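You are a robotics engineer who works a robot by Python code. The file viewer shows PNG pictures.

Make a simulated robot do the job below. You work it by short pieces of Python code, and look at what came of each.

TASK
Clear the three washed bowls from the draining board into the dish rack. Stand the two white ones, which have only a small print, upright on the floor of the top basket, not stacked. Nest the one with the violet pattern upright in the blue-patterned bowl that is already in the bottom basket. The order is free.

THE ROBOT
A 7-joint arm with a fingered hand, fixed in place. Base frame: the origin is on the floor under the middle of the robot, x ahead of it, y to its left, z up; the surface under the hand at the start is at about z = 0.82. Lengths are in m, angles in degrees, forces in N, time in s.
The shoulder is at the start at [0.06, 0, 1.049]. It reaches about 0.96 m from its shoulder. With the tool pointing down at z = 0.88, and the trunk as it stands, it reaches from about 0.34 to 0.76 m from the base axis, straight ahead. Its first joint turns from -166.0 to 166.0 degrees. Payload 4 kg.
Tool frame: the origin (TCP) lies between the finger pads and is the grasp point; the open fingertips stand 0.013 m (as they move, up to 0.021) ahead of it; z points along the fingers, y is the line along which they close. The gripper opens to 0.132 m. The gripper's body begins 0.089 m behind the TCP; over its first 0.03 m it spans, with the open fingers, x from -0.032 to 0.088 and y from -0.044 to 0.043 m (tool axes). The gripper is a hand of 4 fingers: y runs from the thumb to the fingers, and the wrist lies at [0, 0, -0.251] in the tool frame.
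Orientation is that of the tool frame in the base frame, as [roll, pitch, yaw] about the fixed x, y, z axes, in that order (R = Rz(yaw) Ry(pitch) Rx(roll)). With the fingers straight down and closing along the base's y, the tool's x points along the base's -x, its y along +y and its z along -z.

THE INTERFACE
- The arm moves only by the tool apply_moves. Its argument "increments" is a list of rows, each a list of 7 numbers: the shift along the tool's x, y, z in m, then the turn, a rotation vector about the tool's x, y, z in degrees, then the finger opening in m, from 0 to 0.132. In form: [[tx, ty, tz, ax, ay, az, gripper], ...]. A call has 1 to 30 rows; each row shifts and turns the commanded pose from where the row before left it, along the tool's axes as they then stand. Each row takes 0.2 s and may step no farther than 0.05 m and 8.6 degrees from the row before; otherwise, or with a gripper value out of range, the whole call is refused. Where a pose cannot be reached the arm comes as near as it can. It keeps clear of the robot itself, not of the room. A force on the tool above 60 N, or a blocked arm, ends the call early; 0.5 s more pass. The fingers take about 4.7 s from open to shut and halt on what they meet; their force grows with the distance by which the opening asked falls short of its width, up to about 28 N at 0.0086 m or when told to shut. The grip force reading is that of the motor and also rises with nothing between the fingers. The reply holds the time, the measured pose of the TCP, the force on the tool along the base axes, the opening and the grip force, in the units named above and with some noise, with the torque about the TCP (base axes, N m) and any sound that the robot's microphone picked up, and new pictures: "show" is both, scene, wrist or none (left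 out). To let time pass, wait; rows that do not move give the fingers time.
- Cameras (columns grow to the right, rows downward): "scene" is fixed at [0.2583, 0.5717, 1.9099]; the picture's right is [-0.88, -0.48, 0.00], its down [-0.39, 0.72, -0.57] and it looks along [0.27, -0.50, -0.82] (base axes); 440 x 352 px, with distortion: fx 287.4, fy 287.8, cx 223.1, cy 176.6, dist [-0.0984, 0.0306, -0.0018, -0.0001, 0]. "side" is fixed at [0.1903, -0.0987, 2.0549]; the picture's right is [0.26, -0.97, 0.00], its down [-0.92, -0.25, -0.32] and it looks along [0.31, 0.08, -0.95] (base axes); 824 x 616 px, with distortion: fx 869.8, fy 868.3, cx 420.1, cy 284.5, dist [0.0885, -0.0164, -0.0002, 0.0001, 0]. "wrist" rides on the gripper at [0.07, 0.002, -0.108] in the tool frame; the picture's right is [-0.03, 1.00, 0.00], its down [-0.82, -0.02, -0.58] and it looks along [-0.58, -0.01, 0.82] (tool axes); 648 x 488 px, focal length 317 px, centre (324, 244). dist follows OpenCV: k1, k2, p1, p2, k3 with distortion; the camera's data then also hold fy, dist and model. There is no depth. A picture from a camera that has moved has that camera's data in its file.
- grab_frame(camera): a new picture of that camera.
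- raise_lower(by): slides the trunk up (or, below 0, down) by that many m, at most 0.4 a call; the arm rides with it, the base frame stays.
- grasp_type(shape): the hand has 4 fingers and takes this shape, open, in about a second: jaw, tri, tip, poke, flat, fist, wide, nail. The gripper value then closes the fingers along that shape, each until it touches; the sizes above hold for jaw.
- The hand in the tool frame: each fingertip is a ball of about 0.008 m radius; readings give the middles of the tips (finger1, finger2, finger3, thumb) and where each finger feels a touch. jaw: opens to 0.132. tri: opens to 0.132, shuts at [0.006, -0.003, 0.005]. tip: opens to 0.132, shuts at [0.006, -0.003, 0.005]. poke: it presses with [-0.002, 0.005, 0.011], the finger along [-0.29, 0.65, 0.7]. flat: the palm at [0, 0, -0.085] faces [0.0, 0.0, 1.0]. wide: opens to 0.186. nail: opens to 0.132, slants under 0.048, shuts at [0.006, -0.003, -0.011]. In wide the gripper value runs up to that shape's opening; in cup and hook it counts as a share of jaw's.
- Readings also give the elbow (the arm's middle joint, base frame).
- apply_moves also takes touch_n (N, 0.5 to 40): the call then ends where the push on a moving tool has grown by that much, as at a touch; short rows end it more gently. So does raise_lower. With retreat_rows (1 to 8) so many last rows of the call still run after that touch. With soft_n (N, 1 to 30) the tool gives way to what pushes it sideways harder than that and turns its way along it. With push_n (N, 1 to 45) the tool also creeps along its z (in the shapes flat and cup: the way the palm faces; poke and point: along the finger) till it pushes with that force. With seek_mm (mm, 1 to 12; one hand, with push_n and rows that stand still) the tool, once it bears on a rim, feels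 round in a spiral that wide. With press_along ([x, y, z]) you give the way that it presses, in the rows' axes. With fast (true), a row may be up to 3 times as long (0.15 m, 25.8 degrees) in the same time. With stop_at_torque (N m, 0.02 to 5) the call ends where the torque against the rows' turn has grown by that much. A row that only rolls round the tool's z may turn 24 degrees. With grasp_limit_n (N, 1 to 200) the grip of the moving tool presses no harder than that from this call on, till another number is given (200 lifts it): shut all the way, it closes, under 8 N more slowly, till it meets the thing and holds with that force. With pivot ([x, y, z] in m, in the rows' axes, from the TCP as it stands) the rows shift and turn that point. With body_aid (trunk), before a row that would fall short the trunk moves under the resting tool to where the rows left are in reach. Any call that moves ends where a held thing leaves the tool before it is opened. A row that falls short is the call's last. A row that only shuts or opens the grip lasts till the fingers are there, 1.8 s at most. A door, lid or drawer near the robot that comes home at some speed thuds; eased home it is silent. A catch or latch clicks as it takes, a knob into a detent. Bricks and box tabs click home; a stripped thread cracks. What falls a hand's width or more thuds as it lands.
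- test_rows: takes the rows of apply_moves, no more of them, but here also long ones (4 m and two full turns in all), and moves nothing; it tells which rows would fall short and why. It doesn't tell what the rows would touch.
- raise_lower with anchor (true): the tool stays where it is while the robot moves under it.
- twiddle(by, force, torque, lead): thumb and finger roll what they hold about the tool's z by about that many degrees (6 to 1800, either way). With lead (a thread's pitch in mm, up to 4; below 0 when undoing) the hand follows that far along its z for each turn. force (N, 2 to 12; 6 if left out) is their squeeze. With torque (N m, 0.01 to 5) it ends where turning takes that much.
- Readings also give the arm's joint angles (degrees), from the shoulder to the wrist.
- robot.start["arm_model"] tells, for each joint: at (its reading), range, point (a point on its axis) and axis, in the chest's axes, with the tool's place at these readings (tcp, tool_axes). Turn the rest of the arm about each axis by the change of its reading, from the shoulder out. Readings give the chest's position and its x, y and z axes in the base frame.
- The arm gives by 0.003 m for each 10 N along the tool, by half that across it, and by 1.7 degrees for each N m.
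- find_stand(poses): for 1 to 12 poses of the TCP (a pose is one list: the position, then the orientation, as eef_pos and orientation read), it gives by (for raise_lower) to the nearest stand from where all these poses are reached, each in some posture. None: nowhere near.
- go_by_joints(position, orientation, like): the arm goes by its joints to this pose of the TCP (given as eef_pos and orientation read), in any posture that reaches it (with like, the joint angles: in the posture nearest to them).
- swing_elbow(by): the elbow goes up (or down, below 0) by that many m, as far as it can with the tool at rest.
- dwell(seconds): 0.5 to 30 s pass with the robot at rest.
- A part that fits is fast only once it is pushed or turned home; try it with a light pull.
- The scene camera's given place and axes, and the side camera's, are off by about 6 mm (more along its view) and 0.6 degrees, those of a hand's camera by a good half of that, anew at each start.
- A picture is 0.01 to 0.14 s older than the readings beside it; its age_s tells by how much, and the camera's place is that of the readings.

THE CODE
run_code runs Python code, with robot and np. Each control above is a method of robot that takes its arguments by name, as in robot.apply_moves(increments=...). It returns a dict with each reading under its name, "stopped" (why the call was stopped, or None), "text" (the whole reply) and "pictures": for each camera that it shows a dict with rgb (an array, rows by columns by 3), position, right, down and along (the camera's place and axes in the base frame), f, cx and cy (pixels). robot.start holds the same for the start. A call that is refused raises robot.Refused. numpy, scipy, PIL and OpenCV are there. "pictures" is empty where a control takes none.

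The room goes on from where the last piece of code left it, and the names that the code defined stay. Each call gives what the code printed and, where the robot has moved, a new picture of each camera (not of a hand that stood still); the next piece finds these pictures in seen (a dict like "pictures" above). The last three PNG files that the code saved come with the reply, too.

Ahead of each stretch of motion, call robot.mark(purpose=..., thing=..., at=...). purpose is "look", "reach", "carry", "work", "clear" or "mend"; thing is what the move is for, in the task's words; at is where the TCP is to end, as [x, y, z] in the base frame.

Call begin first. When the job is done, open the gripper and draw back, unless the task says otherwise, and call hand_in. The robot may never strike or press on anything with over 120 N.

Request:
begin()

```text
The code runs in /workdir/runs/start0.
clock: 0.0
eef_pos: [0.3284, 0.2551, 1.3021]
orientation: [-180.0, 0.0, -180.0]
force: [-0.5, 0.0, 0.0]
ft_torque: [0.02, 0.02, 0.03]
opening: 0.1317
grasp_force: 0.1
shape: jaw
fingertips: [[0.018, 0.0733, 0.0045], [-0.0176, 0.074, 0.0049], [-0.0192, -0.0745, 0.0055], [0.0175, -0.0735, 0.0052]]
joint angles: [-44.0, 4.7, -0.4, 67.0, 0.0, 108.3, -46.4]
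elbow: [0.1113, 0.046, 1.414]
trunk travel left (down, up): [-0.494, 0.096]
chest position: [0.0002, -0.0002, 1.0485]
chest axes: [[1.0, -0.0002, -0.0001], [0.0002, 1.0, -0.0001], [0.0001, 0.0001, 1.0]]
at 0 s; pictures: scene, wrist, side
```

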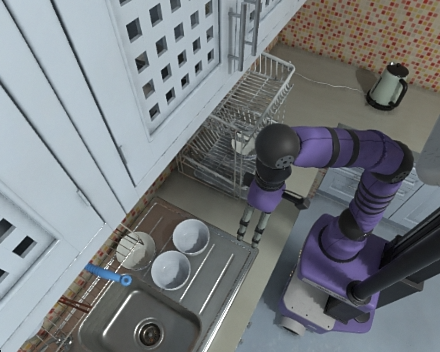

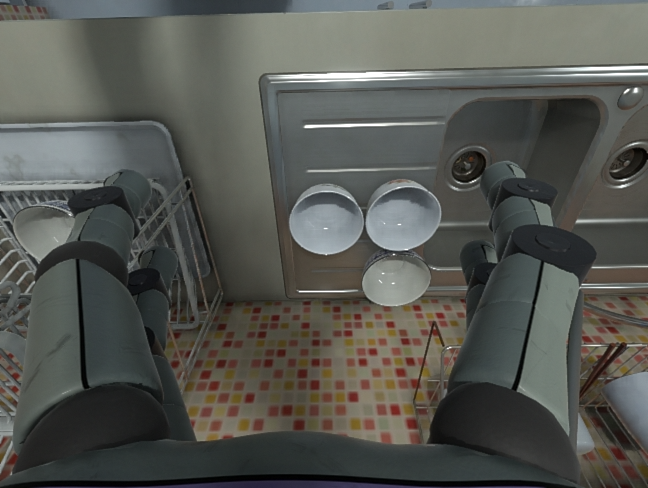

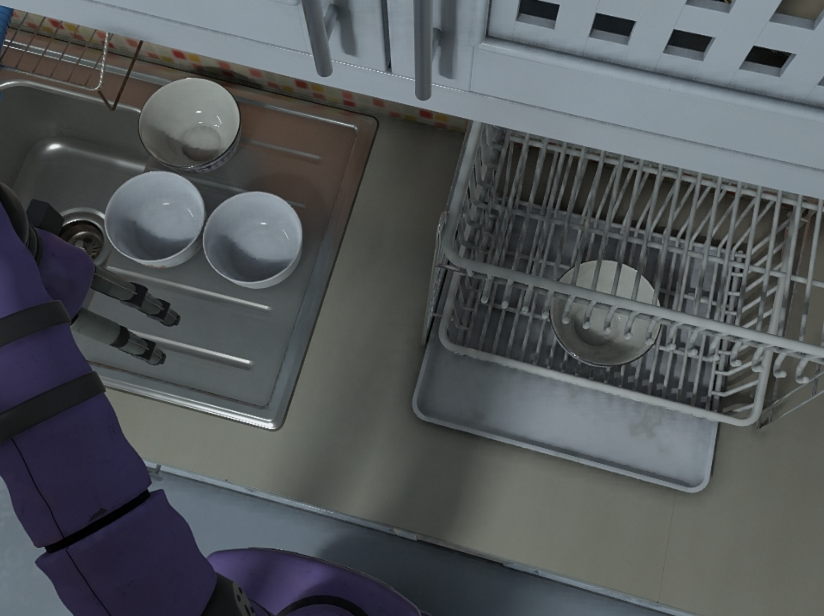

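```python
import cv2, json
from PIL import Image
print(robot.start.keys())
print(robot.start['arm_model'])
P0=robot.start['pictures']
for k,v in P0.items():
    print(k,{a:b for a,b in v.items() if a!='rgb'})
def save(img,name,box=None,s=1):
    if box is not None:
        x0,y0,x1,y1=box; img=img[y0:y1,x0:x1]
    im=cv2.resize(img,None,fx=s,fy=s,interpolation=cv2.INTER_CUBIC)
    Image.fromarray(im).save(name)
save(P0['scene']['rgb'],'scene.png',None,3)
save(P0['side']['rgb'],'side.png',(400,80,824,510),3)
save(P0['wrist']['rgb'],'wrist.png',None,2)
```

```text
dict_keys(['stopped', 'text', 'clock', 'eef_pos', 'orientation', 'force', 'ft_torque', 'opening', 'grasp_force', 'shape', 'fingertips', 'joint angles', 'elbow', 'trunk travel left (down, up)', 'chest position', 'chest axes', 'pictures', 'arm_model'])
{'at': [-43.97, 4.72, -0.38, 66.96, 0.03, 108.31, -46.39], 'range': [[-164.0, 164.0], [-84.0, 118.0], [-147.0, 147.0], [2.0, 147.0], [-164.0, 164.0], [-115.0, 115.0], [-172.0, 172.0]], 'point': [[0.0599, -0.0001, -0.1654], [0.0599, -0.0001, 0.0002], [0.0664, 0.0063, 0.1107], [0.1088, 0.0468, 0.3655], [0.1729, 0.1079, 0.4343], [0.3274, 0.255, 0.505], [0.3274, 0.255, 0.435]], 'axis': [[0.0001, 0.0001, -1.0], [-0.6942, 0.7197, 0.0], [0.0592, 0.0571, 0.9966], [-0.6895, 0.7243, -0.0006], [0.6874, 0.6547, 0.3144], [-0.6896, 0.7242, -0.0001], [0.0003, 0.0001, -1.0]], 'slides': [False, False, False, False, False, False, False], 'tcp': [0.3275, 0.255, 0.2536], 'tool_axes': [[-1.0, 0.0002, -0.0003], [0.0002, 1.0, 0.0001], [0.0003, 0.0001, -1.0]]}
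scene {'position': array([0.2583, 0.5717, 1.9099]), 'right': array([-0.8794, -0.4761,  0.    ]), 'down': array([-0.3919,  0.724 , -0.5677]), 'along': array([ 0.2703, -0.4992, -0.8233]), 'f': 287.4, 'cx': 223.1, 'cy': 176.6, 'fy': 287.8, 'dist': array([-0.0984,  0.0306, -0.0018, -0.0001,  0.    ]), 'model': 'radial', 'age_s': 0.083}
wrist {'position': array([0.2582, 0.2565, 1.4104]), 'right': array([0.0244, 0.9997, 0.0016]), 'down': array([ 0.8157, -0.0209,  0.578 ]), 'along': array([ 0.5778, -0.0128, -0.816 ]), 'f': 317.1, 'cx': 324.0, 'cy': 244.0, 'age_s': 0.094}
side {'position': array([ 0.1903, -0.0987,  2.0549]), 'right': array([ 0.2597, -0.9657,  0.    ]), 'down': array([-0.9151, -0.2461, -0.3195]), 'along': array([ 0.3085,  0.083 , -0.9476]), 'f': 869.8, 'cx': 420.1, 'cy': 284.5, 'fy': 868.3, 'dist': array([ 0.0885, -0.0164, -0.0002,  0.0001,  0.    ]), 'model': 'radial', 'age_s': 0.091}
at 0 s; pictures: scene.png, side.png, wrist.png
```

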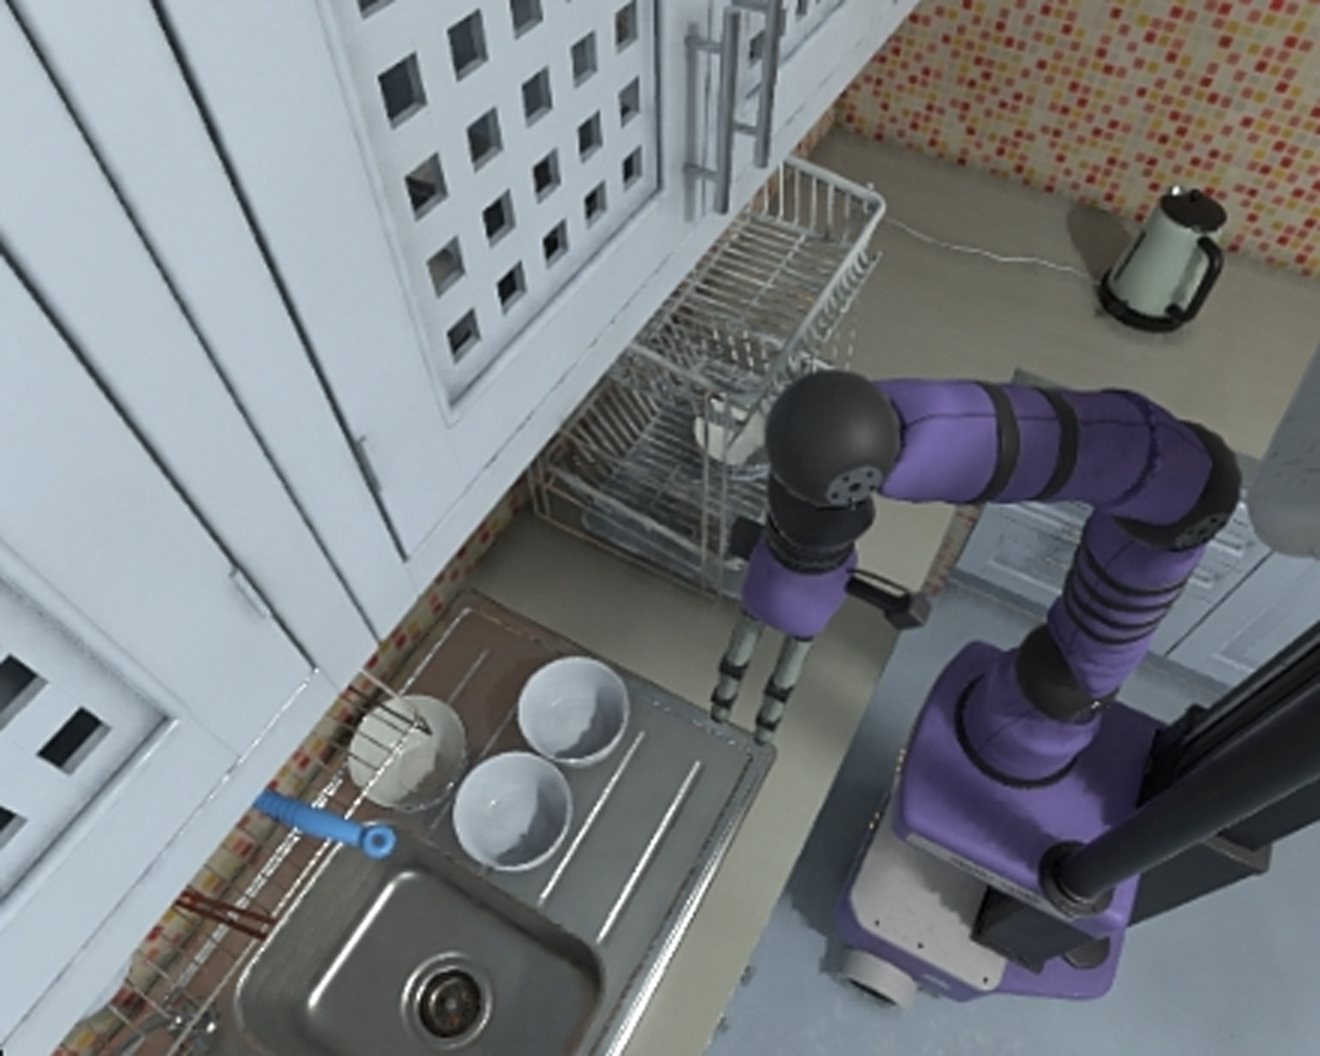

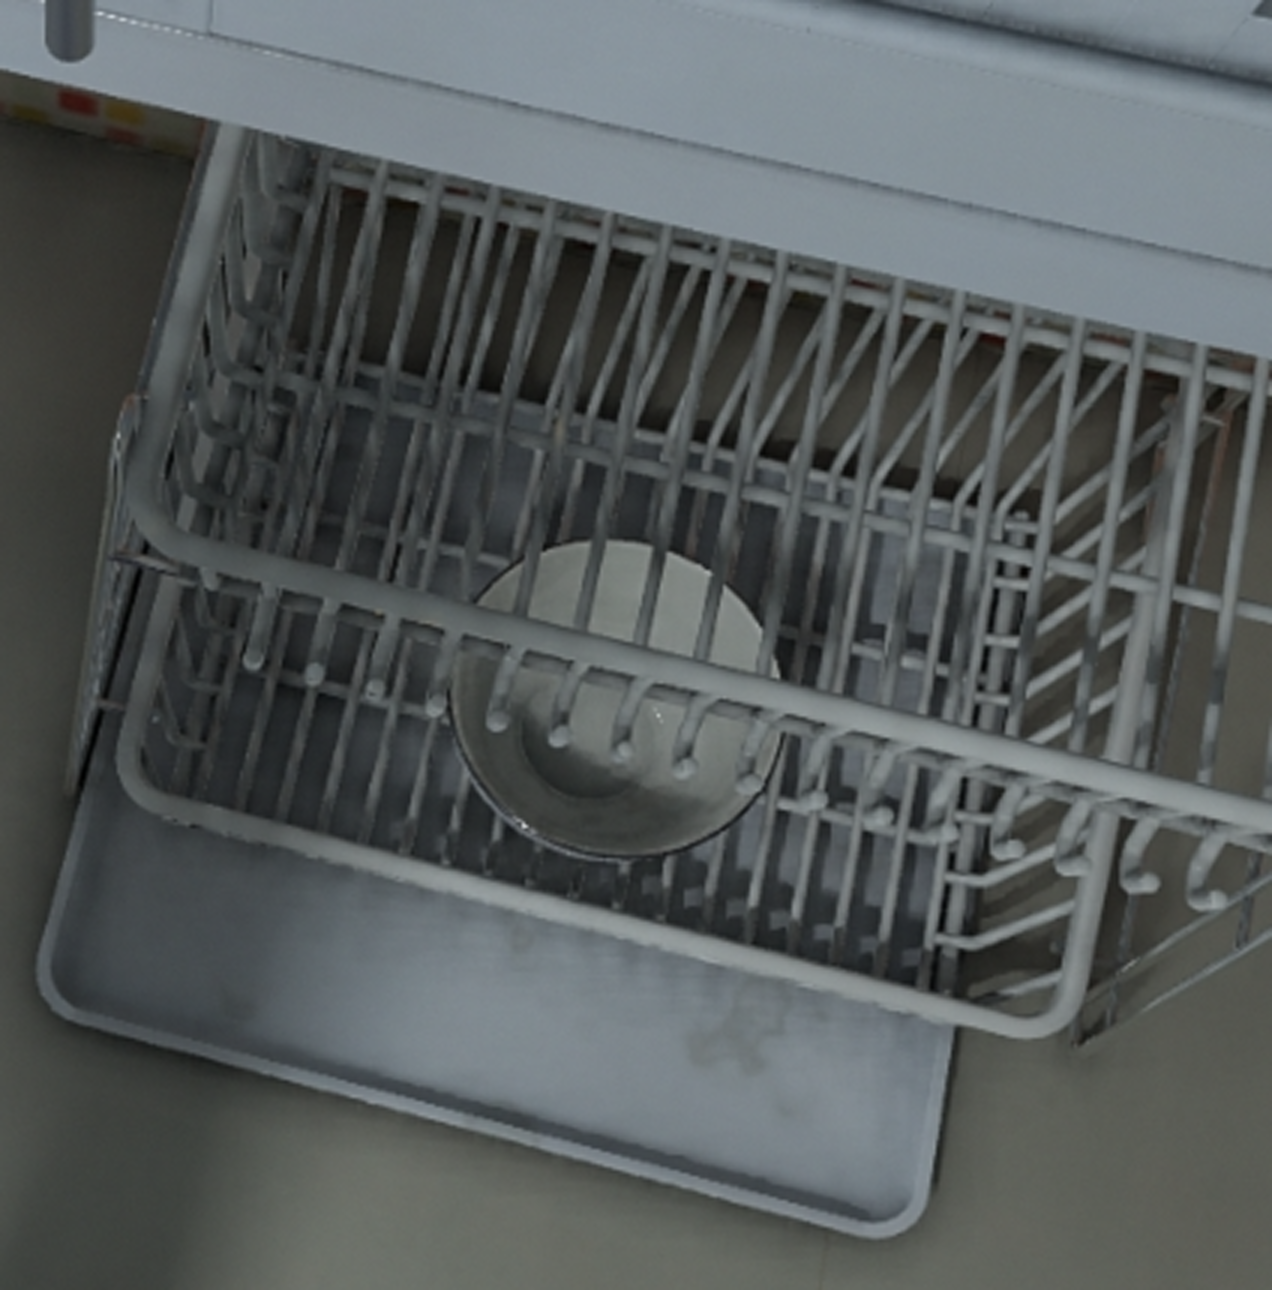

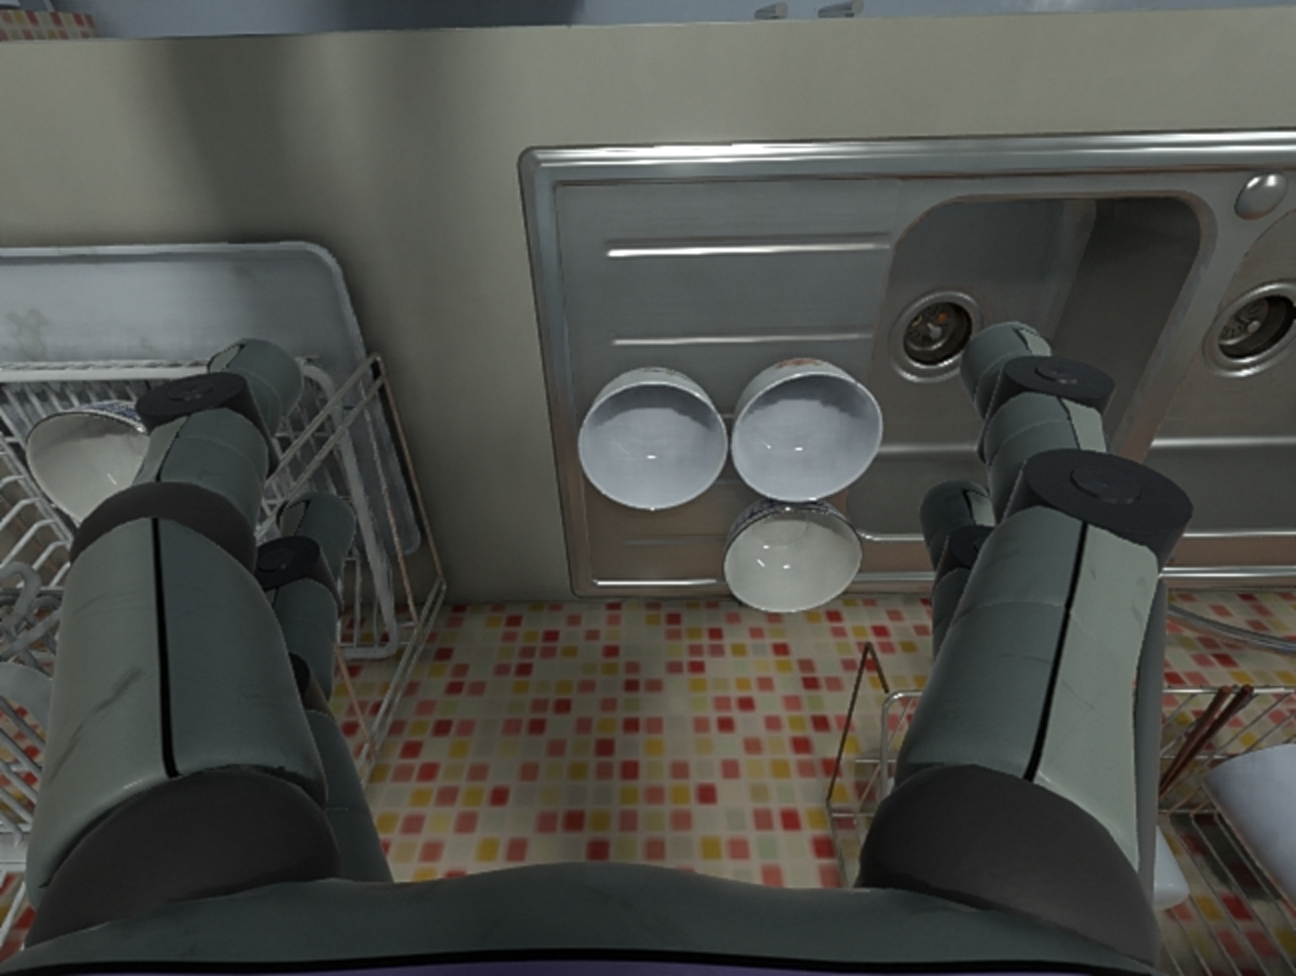

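```python
from scipy.spatial.transform import Rotation as Rot
from scipy.optimize import least_squares
def camR(c): 
    M=np.array([c['right'],c['down'],c['along']],float)
    u,s,vt=np.linalg.svd(M); return u@vt
def K(c): return np.array([[c['f'],0,c['cx']],[0,c.get('fy',c['f']),c['cy']],[0,0,1.]])
def D(c): return np.array(c.get('dist',np.zeros(5)),float)
def proj(c,X):
    X=np.atleast_2d(np.array(X,float)); Y=(X-c['position'])@camR(c).T
    p,_=cv2.projectPoints(Y,np.zeros(3),np.zeros(3),K(c),D(c)); return p.reshape(-1,2)
def ray(c,uv):
    p=cv2.undistortPoints(np.array(uv,float).reshape(-1,1,2),K(c),D(c)).reshape(-1,2)
    d=np.c_[p,np.ones(len(p))]@camR(c); return d/np.linalg.norm(d,axis=1)[:,None]
def onplane(c,uv,val,ax=2):
    d=ray(c,uv); t=(val-c['position'][ax])/d[:,ax]; return c['position']+d*t[:,None]
def tri(*obs):
    A=np.zeros((3,3));b=np.zeros(3)
    for c,uv in obs:
        d=ray(c,uv)[0];M=np.eye(3)-np.outer(d,d);A+=M;b+=M@c['position']
    X=np.linalg.solve(A,b)
    return X,[np.round(proj(c,X)[0]-uv,1) for c,uv in obs]
r=robot.grab_frame(camera='scene'); print(r.keys(), r.get('clock'), r['text'])
def avg(cam,n=6):
    fs=[robot.grab_frame(camera=cam)['pictures'][cam] for i in range(n)]
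    c=dict(fs[-1]); c['rgb']=np.clip(np.mean([f['rgb'].astype(float) for f in fs],0),0,255).astype(np.uint8); return c
A0={k:avg(k) for k in ['scene','side','wrist']}
def gsave(img,name,box,s,step=20,gamma=1.0,pts=None):
    x0,y0,x1,y1=box
    im=img[y0:y1,x0:x1]
    im=(255*(im/255.)**gamma).astype(np.uint8)
    im=cv2.resize(im,None,fx=s,fy=s,interpolation=cv2.INTER_CUBIC).copy()
    for x in range((x0//step+1)*step,x1,step):
        X=int((x-x0+.5)*s); cv2.line(im,(X,0),(X,8),(255,255,0),1); cv2.putText(im,str(x),(X-12,20),0,0.4,(255,255,0),1)
        for y in range((y0//step+1)*step,y1,step):
            Y=int((y-y0+.5)*s); cv2.circle(im,(X,Y),1,(255,255,0),-1)
    for y in range((y0//step+1)*step,y1,step):
        Y=int((y-y0+.5)*s); cv2.line(im,(0,Y),(8,Y),(255,255,0),1); cv2.putText(im,str(y),(10,Y+4),0,0.4,(255,255,0),1)
    if pts is not None:
        for p in pts:
            if np.all(np.abs(p)<1e4): cv2.circle(im,(int((p[0]-x0+.5)*s),int((p[1]-y0+.5)*s)),1,(255,0,0),-1)
    Image.fromarray(im).save(name)
gsave(A0['scene']['rgb'],'a.png',(160,40,320,210),7,10)
gsave(A0['side']['rgb'],'b.png',(0,0,330,310),4,20,0.8)
gsave(A0['wrist']['rgb'],'c.png',(270,160,460,330),6,10,0.8)
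```

```text
dict_keys(['stopped', 'text', 'taken', 'pictures']) None taken
at 0 s; pictures: a.png, b.png, c.png
```

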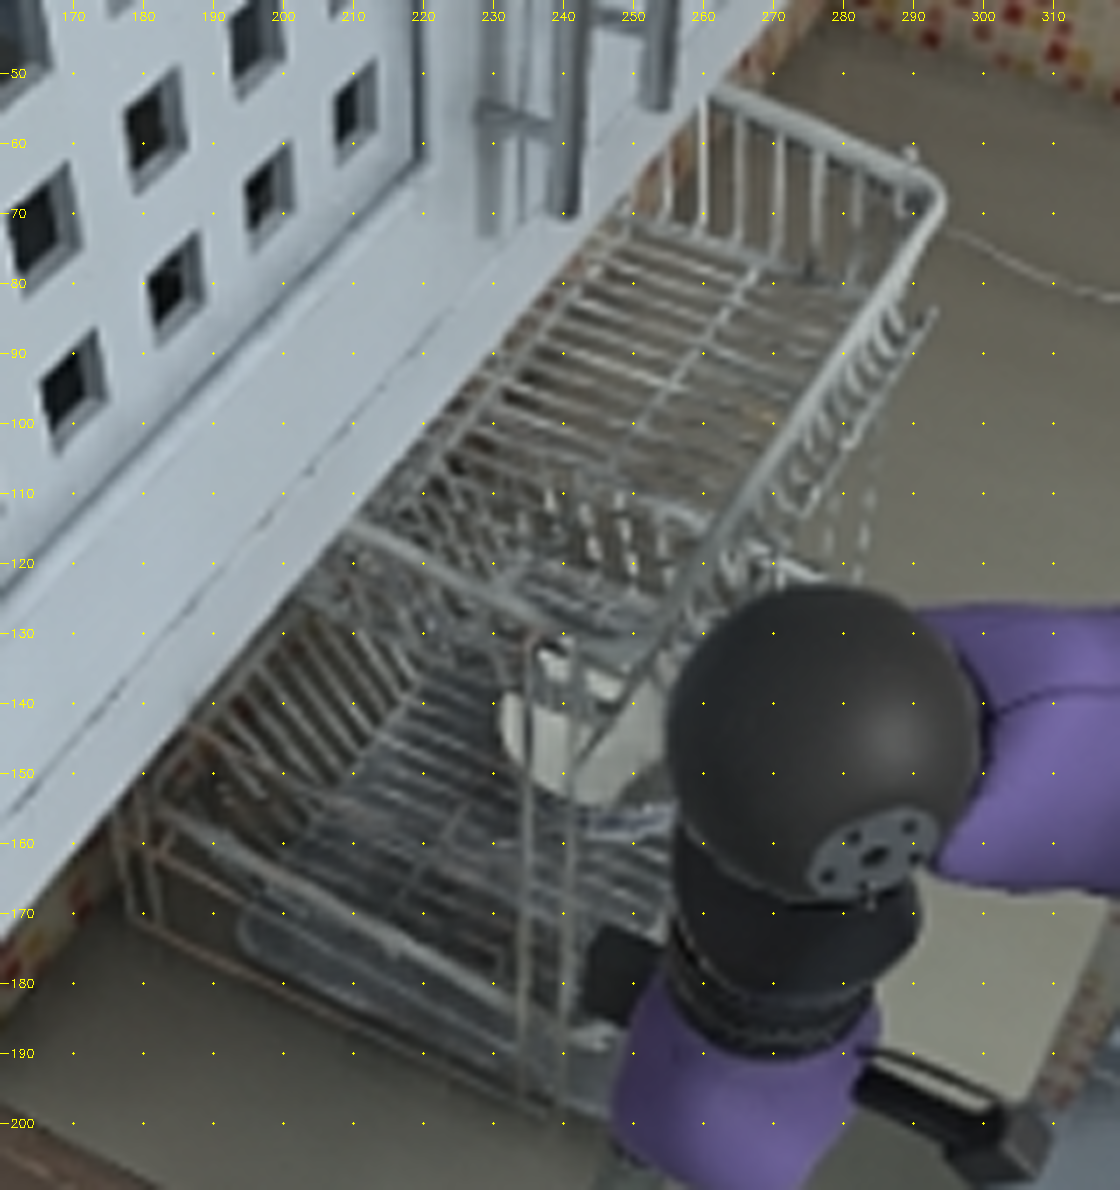

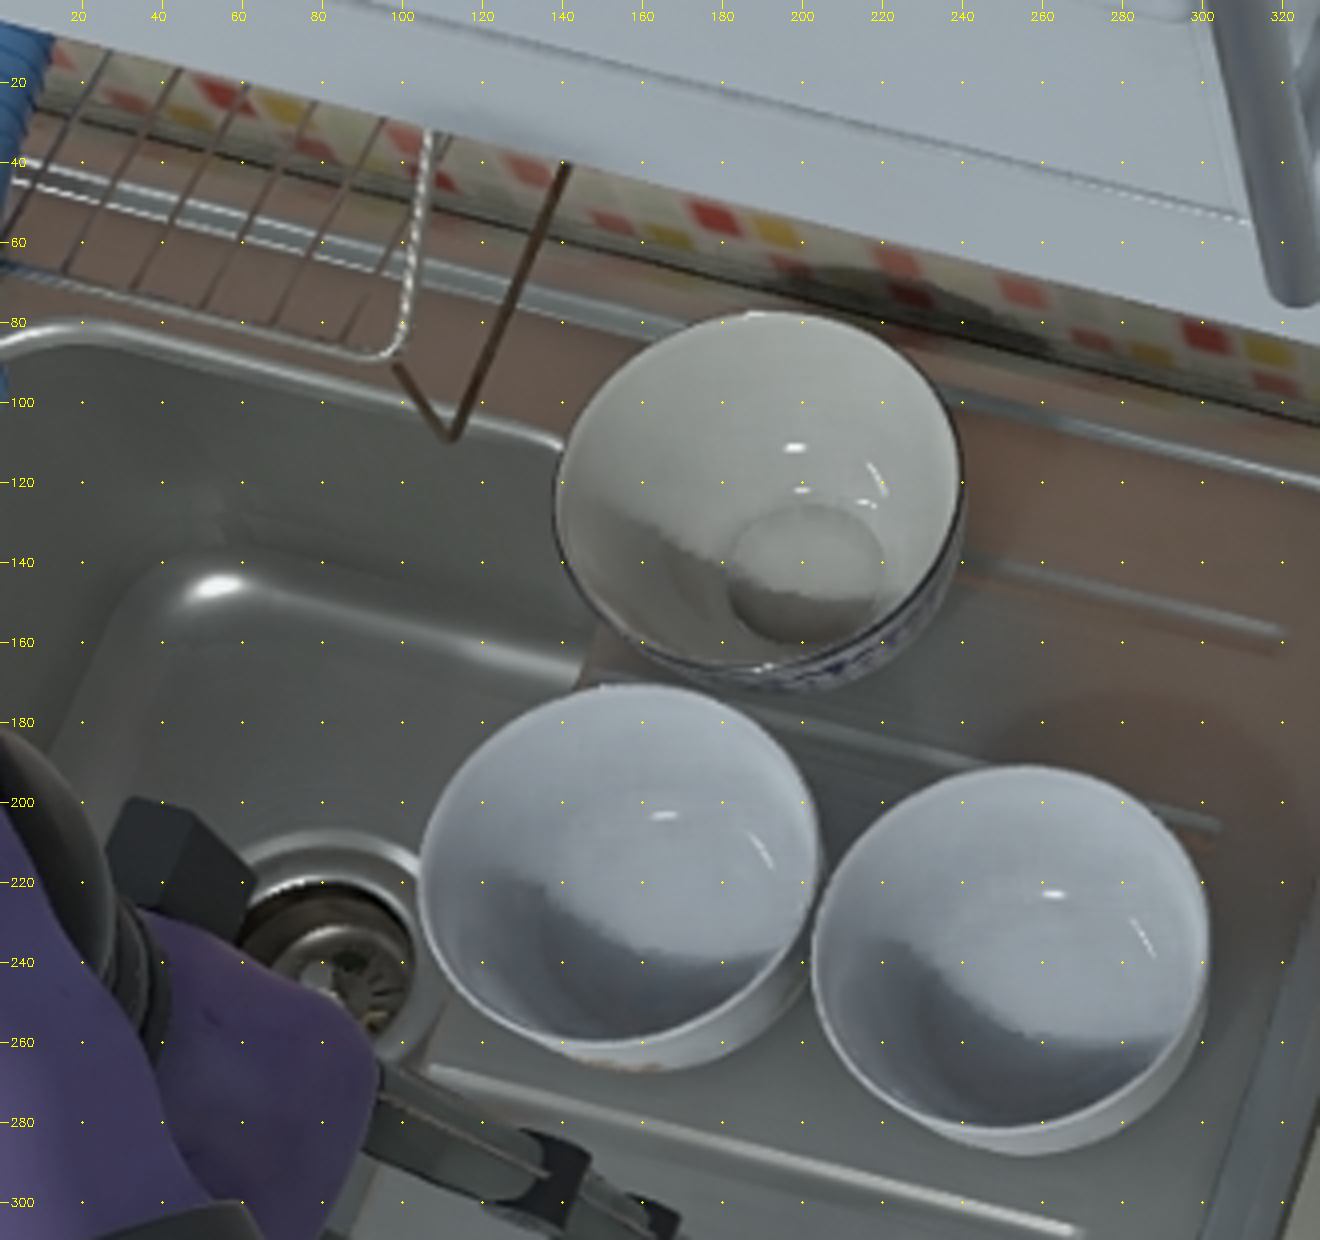

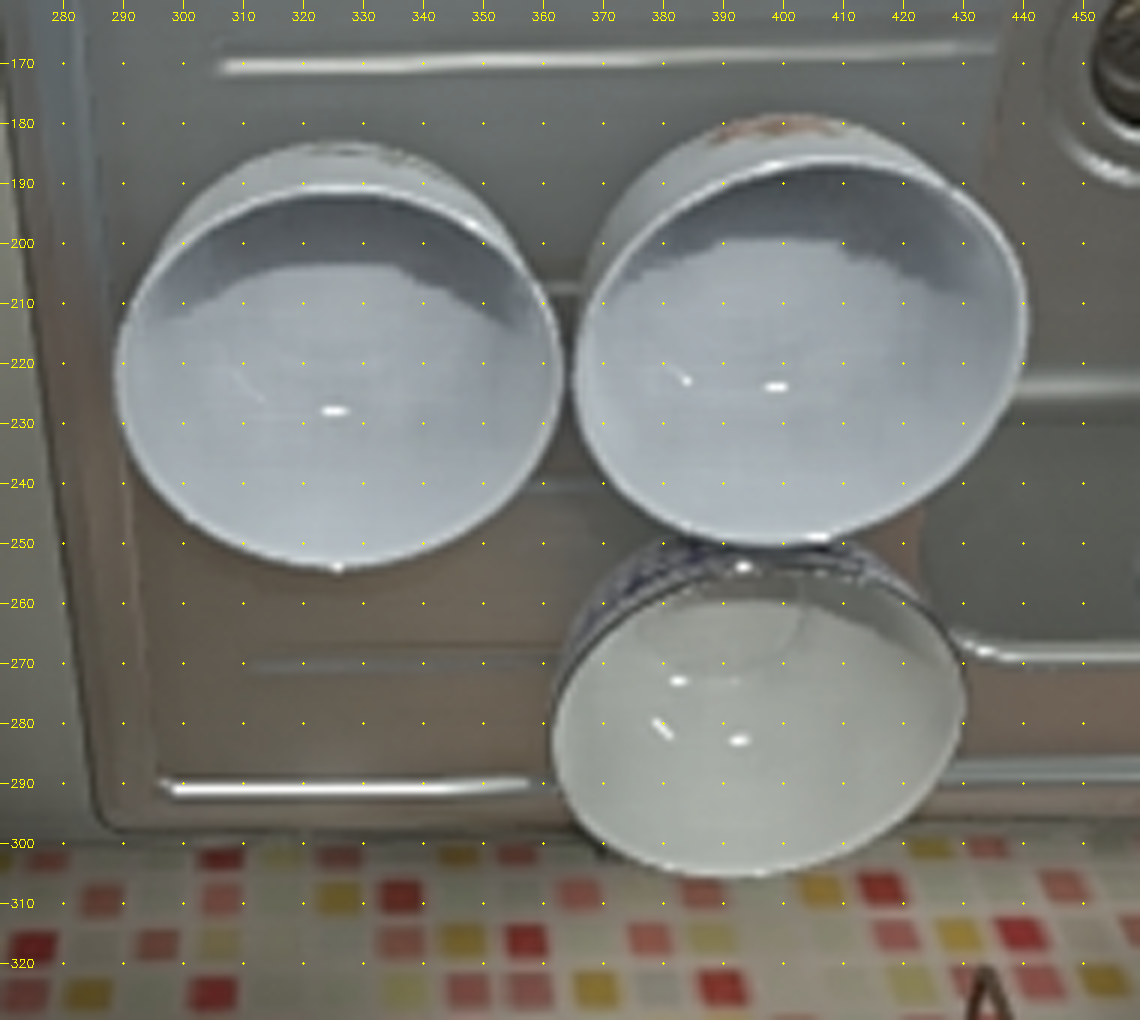

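```python
sc,sd,wr=A0['scene'],A0['side'],A0['wrist']
def un(pts,box,s): return np.array(pts,float)/s-0.5+np.array(box[:2])
bs=((0,0),4); bw=((270,160),6)
rim={
'W1':[(sd,un([(811,960),(830,875),(900,800),(1030,764),(1130,792),(1190,860),(1210,945),(1180,1040),(1100,1107),(990,1131),(890,1100),(830,1035)],*bs)),
      (wr,un([(114,380),(135,295),(220,210),(335,184),(450,207),(535,285),(565,375),(530,480),(440,552),(335,572),(220,543),(140,468)],*bw)),
      (sc,un([(519,712),(535,672),(575,657),(615,675),(630,708),(612,748),(575,763),(535,748)],(0,0),3))],
'W2':[(sd,un([(417,880),(440,790),(520,712),(630,683),(730,706),(800,775),(821,860),(790,950),(710,1020),(590,1047),(490,1012),(435,950)],*bs)),
      (wr,un([(573,370),(600,280),(700,188),(830,158),(940,181),(1010,250),(1029,320),(995,430),(900,513),(770,547),(660,516),(592,445)],*bw)),
      (sc,un([(453,812),(470,770),(513,752),(555,770),(572,808),(555,850),(513,868),(470,852)],(0,0),3))],
'V':[(sd,un([(552,500),(575,415),(660,337),(780,310),(870,332),(940,395),(964,480),(935,572),(850,647),(740,671),(640,645),(575,580)],*bs)),
      (wr,un([(551,735),(580,660),(670,583),(780,558),(870,576),(940,632),(966,705),(935,790),(850,855),(730,878),(630,855),(570,800)],*bw))]}
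def fitrim(obs,z0=0.89,fixz=None):
    X=onplane(obs[0][0],obs[0][1],z0).mean(0)
    def res(p):
        z=p[2] if fixz is None else fixz
        return np.concatenate([np.linalg.norm(onplane(c,uv,z)[:,:2]-p[:2],axis=1)-p[3] for c,uv in obs])
    s=least_squares(res,[X[0],X[1],z0,0.065]); 
    if fixz is not None: s.x[2]=fixz
    return np.round(s.x,4),round(np.std(s.fun),4)
for k,o in rim.items():
    print(k,fitrim(o),fitrim(o[:2]))
    for oo in o: print('   ',fitrim([oo],fixz=0.89))
# features
print('sink corner front', tri((sd,(277,429)),(wr,(261,75)),(sc,(258,249))))
print('sink corner back', tri((sd,(377,118)),(wr,(286,297)),(sc,(156,197))))
print('wall rack tip', tri((sd,(112,109)),(wr,(433.5,321)),(sc,(143,243.5))))
print('drain', tri((sd,(82,245)),(wr,(468,166)),(sc,(150,334))))
gsave(sd['rgb'],'a.png',(400,90,620,430),4,20,0.7)
gsave(sd['rgb'],'b.png',(604,150,824,500),4,20,0.7)
gsave(wr['rgb'],'c.png',(0,100,250,488),4,20,0.8)
```

```text
W1 (array([0.5734, 0.2529, 0.9004, 0.0708]), np.float64(0.0023)) (array([0.5763, 0.2531, 0.8977, 0.0711]), np.float64(0.0007))
    (array([0.5788, 0.2552, 0.89  , 0.0712]), np.float64(0.0004))
    (array([0.5811, 0.2533, 0.89  , 0.0727]), np.float64(0.0005))
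    (array([0.5716, 0.2506, 0.89  , 0.0711]), np.float64(0.0016))
W2 (array([0.5681, 0.3967, 0.8999, 0.0703]), np.float64(0.0016)) (array([0.5707, 0.398 , 0.8962, 0.0708]), np.float64(0.0007))
    (array([0.5726, 0.4003, 0.89  , 0.0712]), np.float64(0.0006))
    (array([0.5747, 0.4   , 0.89  , 0.0717]), np.float64(0.0006))
    (array([0.5686, 0.3953, 0.89  , 0.0706]), np.float64(0.0018))
V (array([0.7275, 0.4022, 0.8933, 0.0757]), np.float64(0.001)) (array([0.7275, 0.4022, 0.8933, 0.0757]), np.float64(0.001))
    (array([0.729 , 0.4034, 0.89  , 0.0758]), np.float64(0.0003))
    (array([0.7305, 0.4034, 0.89  , 0.0763]), np.float64(0.0014))
sink corner front (array([0.33091101, 0.14975959, 0.81637446]), [array([-0.5,  0.6]), array([-0.6, -0.2]), array([-0.4, -0. ])])
sink corner back (array([0.83228003, 0.14733637, 0.82718697]), [array([-1.6,  5.2]), array([ 0.4, -0.7]), array([-1.6, -1.7])])
wall rack tip (array([0.6208013 , 0.40776558, 1.09923897]), [array([0.2, 1.7]), array([0.1, 0.5]), array([-0.5, -0.1])])
drain (array([0.57098276, 0.61344546, 0.6343517 ]), [array([-2.6, -0.8]), array([-1.7, -0.7]), array([-0.3, -0.2])])
at 0 s; pictures: a.png, b.png, c.png
```

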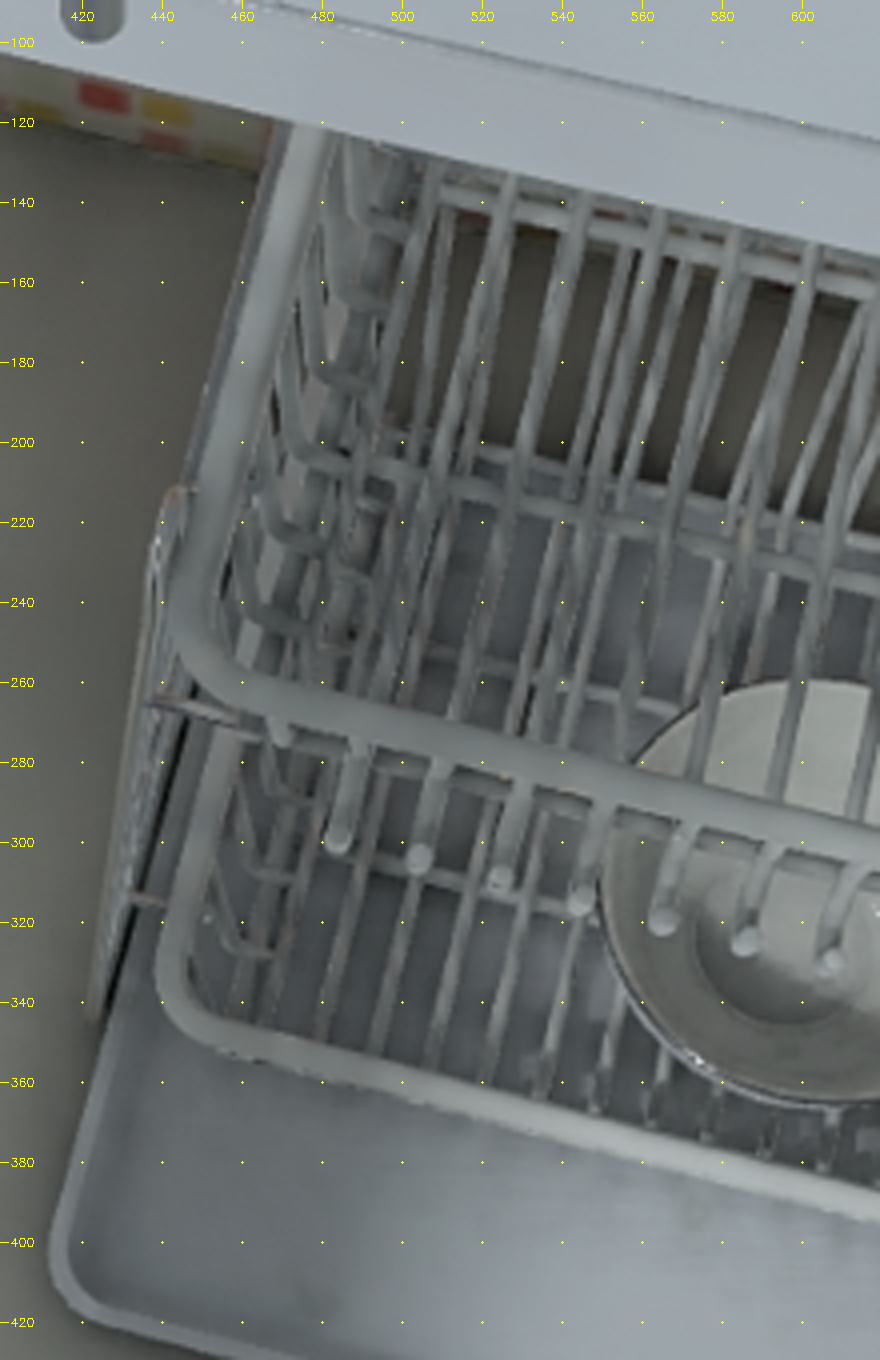

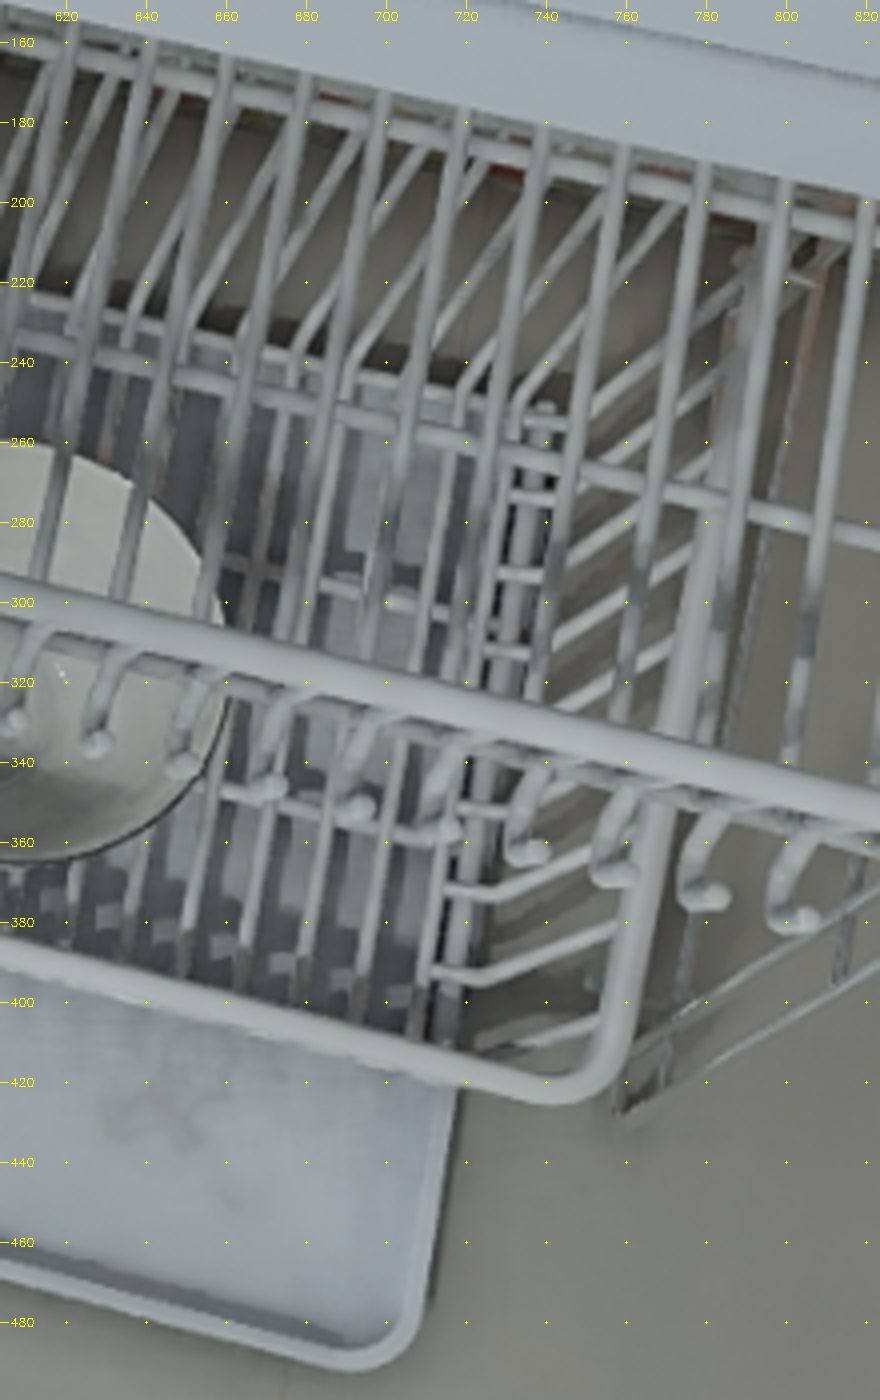

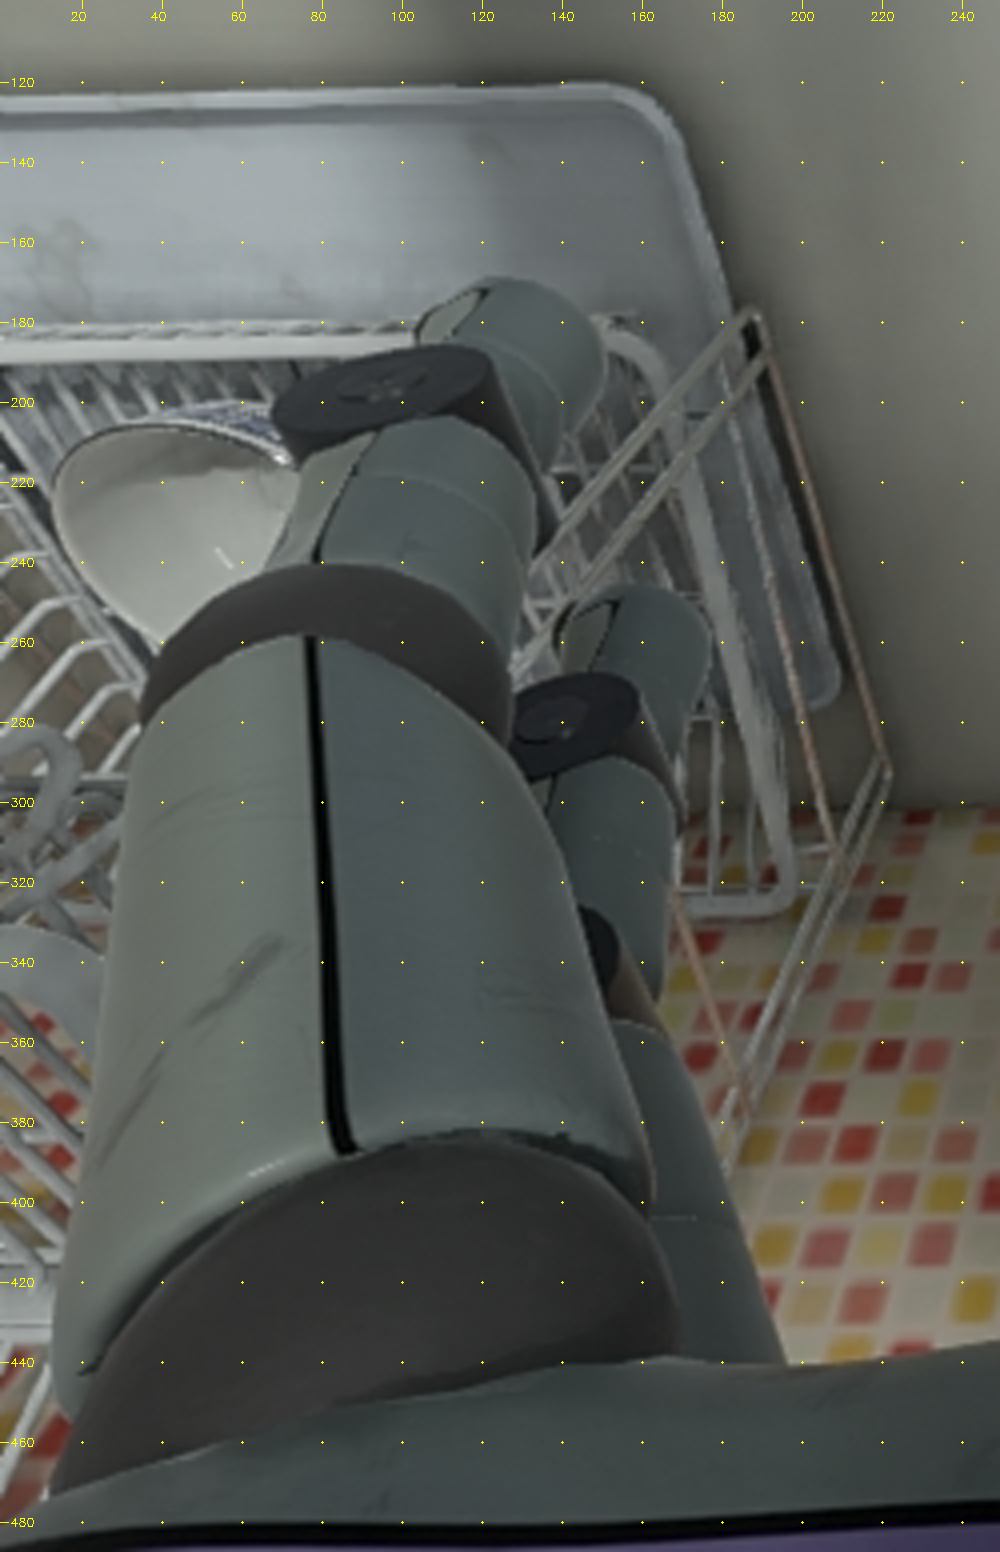

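```python
def line_tri(obs,ax):
    # line parallel to axis ax; returns the two other coords
    o=[i for i in range(3) if i!=ax]
    A=[];b=[]
    for c,uvs in obs:
        for d in ray(c,uvs):
            n=np.array([d[o[1]],-d[o[0]]]);n/=np.linalg.norm(n)
            A.append(n);b.append(n@c['position'][o])
    x,*_=np.linalg.lstsq(np.array(A),np.array(b),rcond=None)
    return np.round(x,4),np.round(np.array(A)@x-b,4)
print('bottom front rail x,z',line_tri([(sd,[(480,354.5),(600,387),(720,419)]),(wr,[(10,187.5),(90,185.5)])],1))
print('bottom left rail y,z',line_tri([(sd,[(445,320),(453,285)]),(wr,[(172,220),(188,290)]),(sc,[(190,160.5),(230,181.5)])],0))
print('top left rail y,z',line_tri([(sd,[(450,225),(475,130)]),(sc,[(212,115),(232,126)])],0))
print('top front rail x,z',line_tri([(sd,[(480,267),(600,295.5),(800,346)]),(wr,[(5,338),(22,349)]),(sc,[(290,73.5),(260,119)])],1))
print('top FL corner',tri((sd,(450,254)),(sc,(250.5,133.5))))
print('post top',tri((sd,(444,212)),(sc,(236,130))))
print('post foot',tri((sd,(423,344)),(sc,(239,201)),(wr,(188,177))))
print('post back foot',tri((sc,(178,170)),(wr,(222,292))))
print('handle R bottom',tri((sd,(423,95)),(sc,(253,54))))
print('handle L bottom',tri((sd,(324,72)),(sc,(240,69.5))))
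print('cab bottom edge',line_tri([(sd,[(100,30),(400,102),(820,199)]),(sc,[(160,173.5),(272,40),(100,242)])],1))
for z in (1.35,1.38,1.4,1.42,1.45):
    print(z,onplane(sd,[(100,30),(400,102),(820,199)],z).round(3).tolist(),onplane(sc,[(160,173.5),(272,40)],z).round(3).tolist())
B=[(sd,[(549,312),(555,283),(578,263),(605,259),(637,269),(655,292),(661,320),(652,345),(632,361),(603,366),(575,356),(556,335)]),
   (wr,[(12.5,224),(17,212),(28,206),(40,204.5),(60,209),(17,239),(28,251)]),
   (sc,[(231,143),(233,149),(238,153),(245,155),(253,154)])]
print('blue',fitrim(B),fitrim(B[:2]))
print('wall',onplane(wr,[(240,301),(280,300)],0.82), onplane(sd,[(420,122),(460,132)],0.82))
gsave(sc['rgb'],'a.png',(60,190,220,330),7,10)
gsave(wr['rgb'],'b.png',(400,290,648,488),5,20,0.8)
gsave(sd['rgb'],'c.png',(0,0,824,200),2,20,0.8)
```

```text
bottom front rail x,z (array([0.4951, 0.8759]), array([ 0.0012, -0.0003, -0.0009,  0.0001, -0.0001]))
bottom left rail y,z (array([-0.0429,  0.8981]), array([-0.0012,  0.0008,  0.0065, -0.0097, -0.0044,  0.008 ]))
top left rail y,z (array([-0.0384,  1.2298]), array([-0.0008,  0.0008, -0.0051,  0.0051]))
top front rail x,z (array([0.4898, 1.229 ]), array([ 0.0029,  0.0044,  0.0037, -0.0053,  0.0044, -0.0052, -0.005 ]))
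top FL corner (array([ 0.49647877, -0.04613094,  1.21473861]), [array([-1.9,  6.5]), array([-1.7, -1.3])])
post top (array([ 0.53950132, -0.02920114,  1.2231619 ]), [array([-1.1,  4.2]), array([-1.1, -0.8])])
post foot (array([ 0.50279759, -0.0168481 ,  0.81540949]), [array([-1.4,  1.6]), array([-1.1, -1.7]), array([ 1.1, -2.8])])
post back foot (array([ 0.81700969, -0.01693509,  0.82427162]), [array([-0.1,  0.4]), array([-0.7,  0.4])])
handle R bottom (array([ 0.49782036, -0.01738732,  1.51724855]), [array([-1. ,  4.5]), array([-1. , -0.9])])
handle L bottom (array([0.4971952 , 0.05456637, 1.51748321]), [array([-0.8,  4.4]), array([-1. , -0.9])])
cab bottom edge (array([0.4773, 1.5358]), array([ 0.0027,  0.0037,  0.0037, -0.0039, -0.008 ,  0.0018]))
1.35 [[0.584, 0.316, 1.35], [0.586, 0.027, 1.35], [0.586, -0.352, 1.35]] [[0.579, 0.296, 1.35], [0.572, -0.382, 1.35]]
1.38 [[0.567, 0.298, 1.38], [0.569, 0.021, 1.38], [0.569, -0.341, 1.38]] [[0.562, 0.311, 1.38], [0.555, -0.331, 1.38]]
1.4 [[0.556, 0.286, 1.4], [0.558, 0.018, 1.4], [0.558, -0.334, 1.4]] [[0.551, 0.321, 1.4], [0.544, -0.297, 1.4]]
1.42 [[0.545, 0.274, 1.42], [0.546, 0.014, 1.42], [0.546, -0.327, 1.42]] [[0.539, 0.331, 1.42], [0.533, -0.263, 1.42]]
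1.45 [[0.528, 0.257, 1.45], [0.53, 0.009, 1.45], [0.53, -0.316, 1.45]] [[0.522, 0.345, 1.45], [0.516, -0.211, 1.45]]
blue (array([ 0.5868, -0.2515,  0.9172,  0.0762]), np.float64(0.0025)) (array([ 0.5886, -0.2518,  0.9165,  0.0767]), np.float64(0.001))
wall [[0.8531318  0.02336626 0.82      ]
 [0.85220399 0.12819807 0.82      ]] [[0.85670262 0.08070841 0.82      ]
 [0.85594931 0.01474557 0.82      ]]
at 0 s; pictures: a.png, b.png, c.png
```

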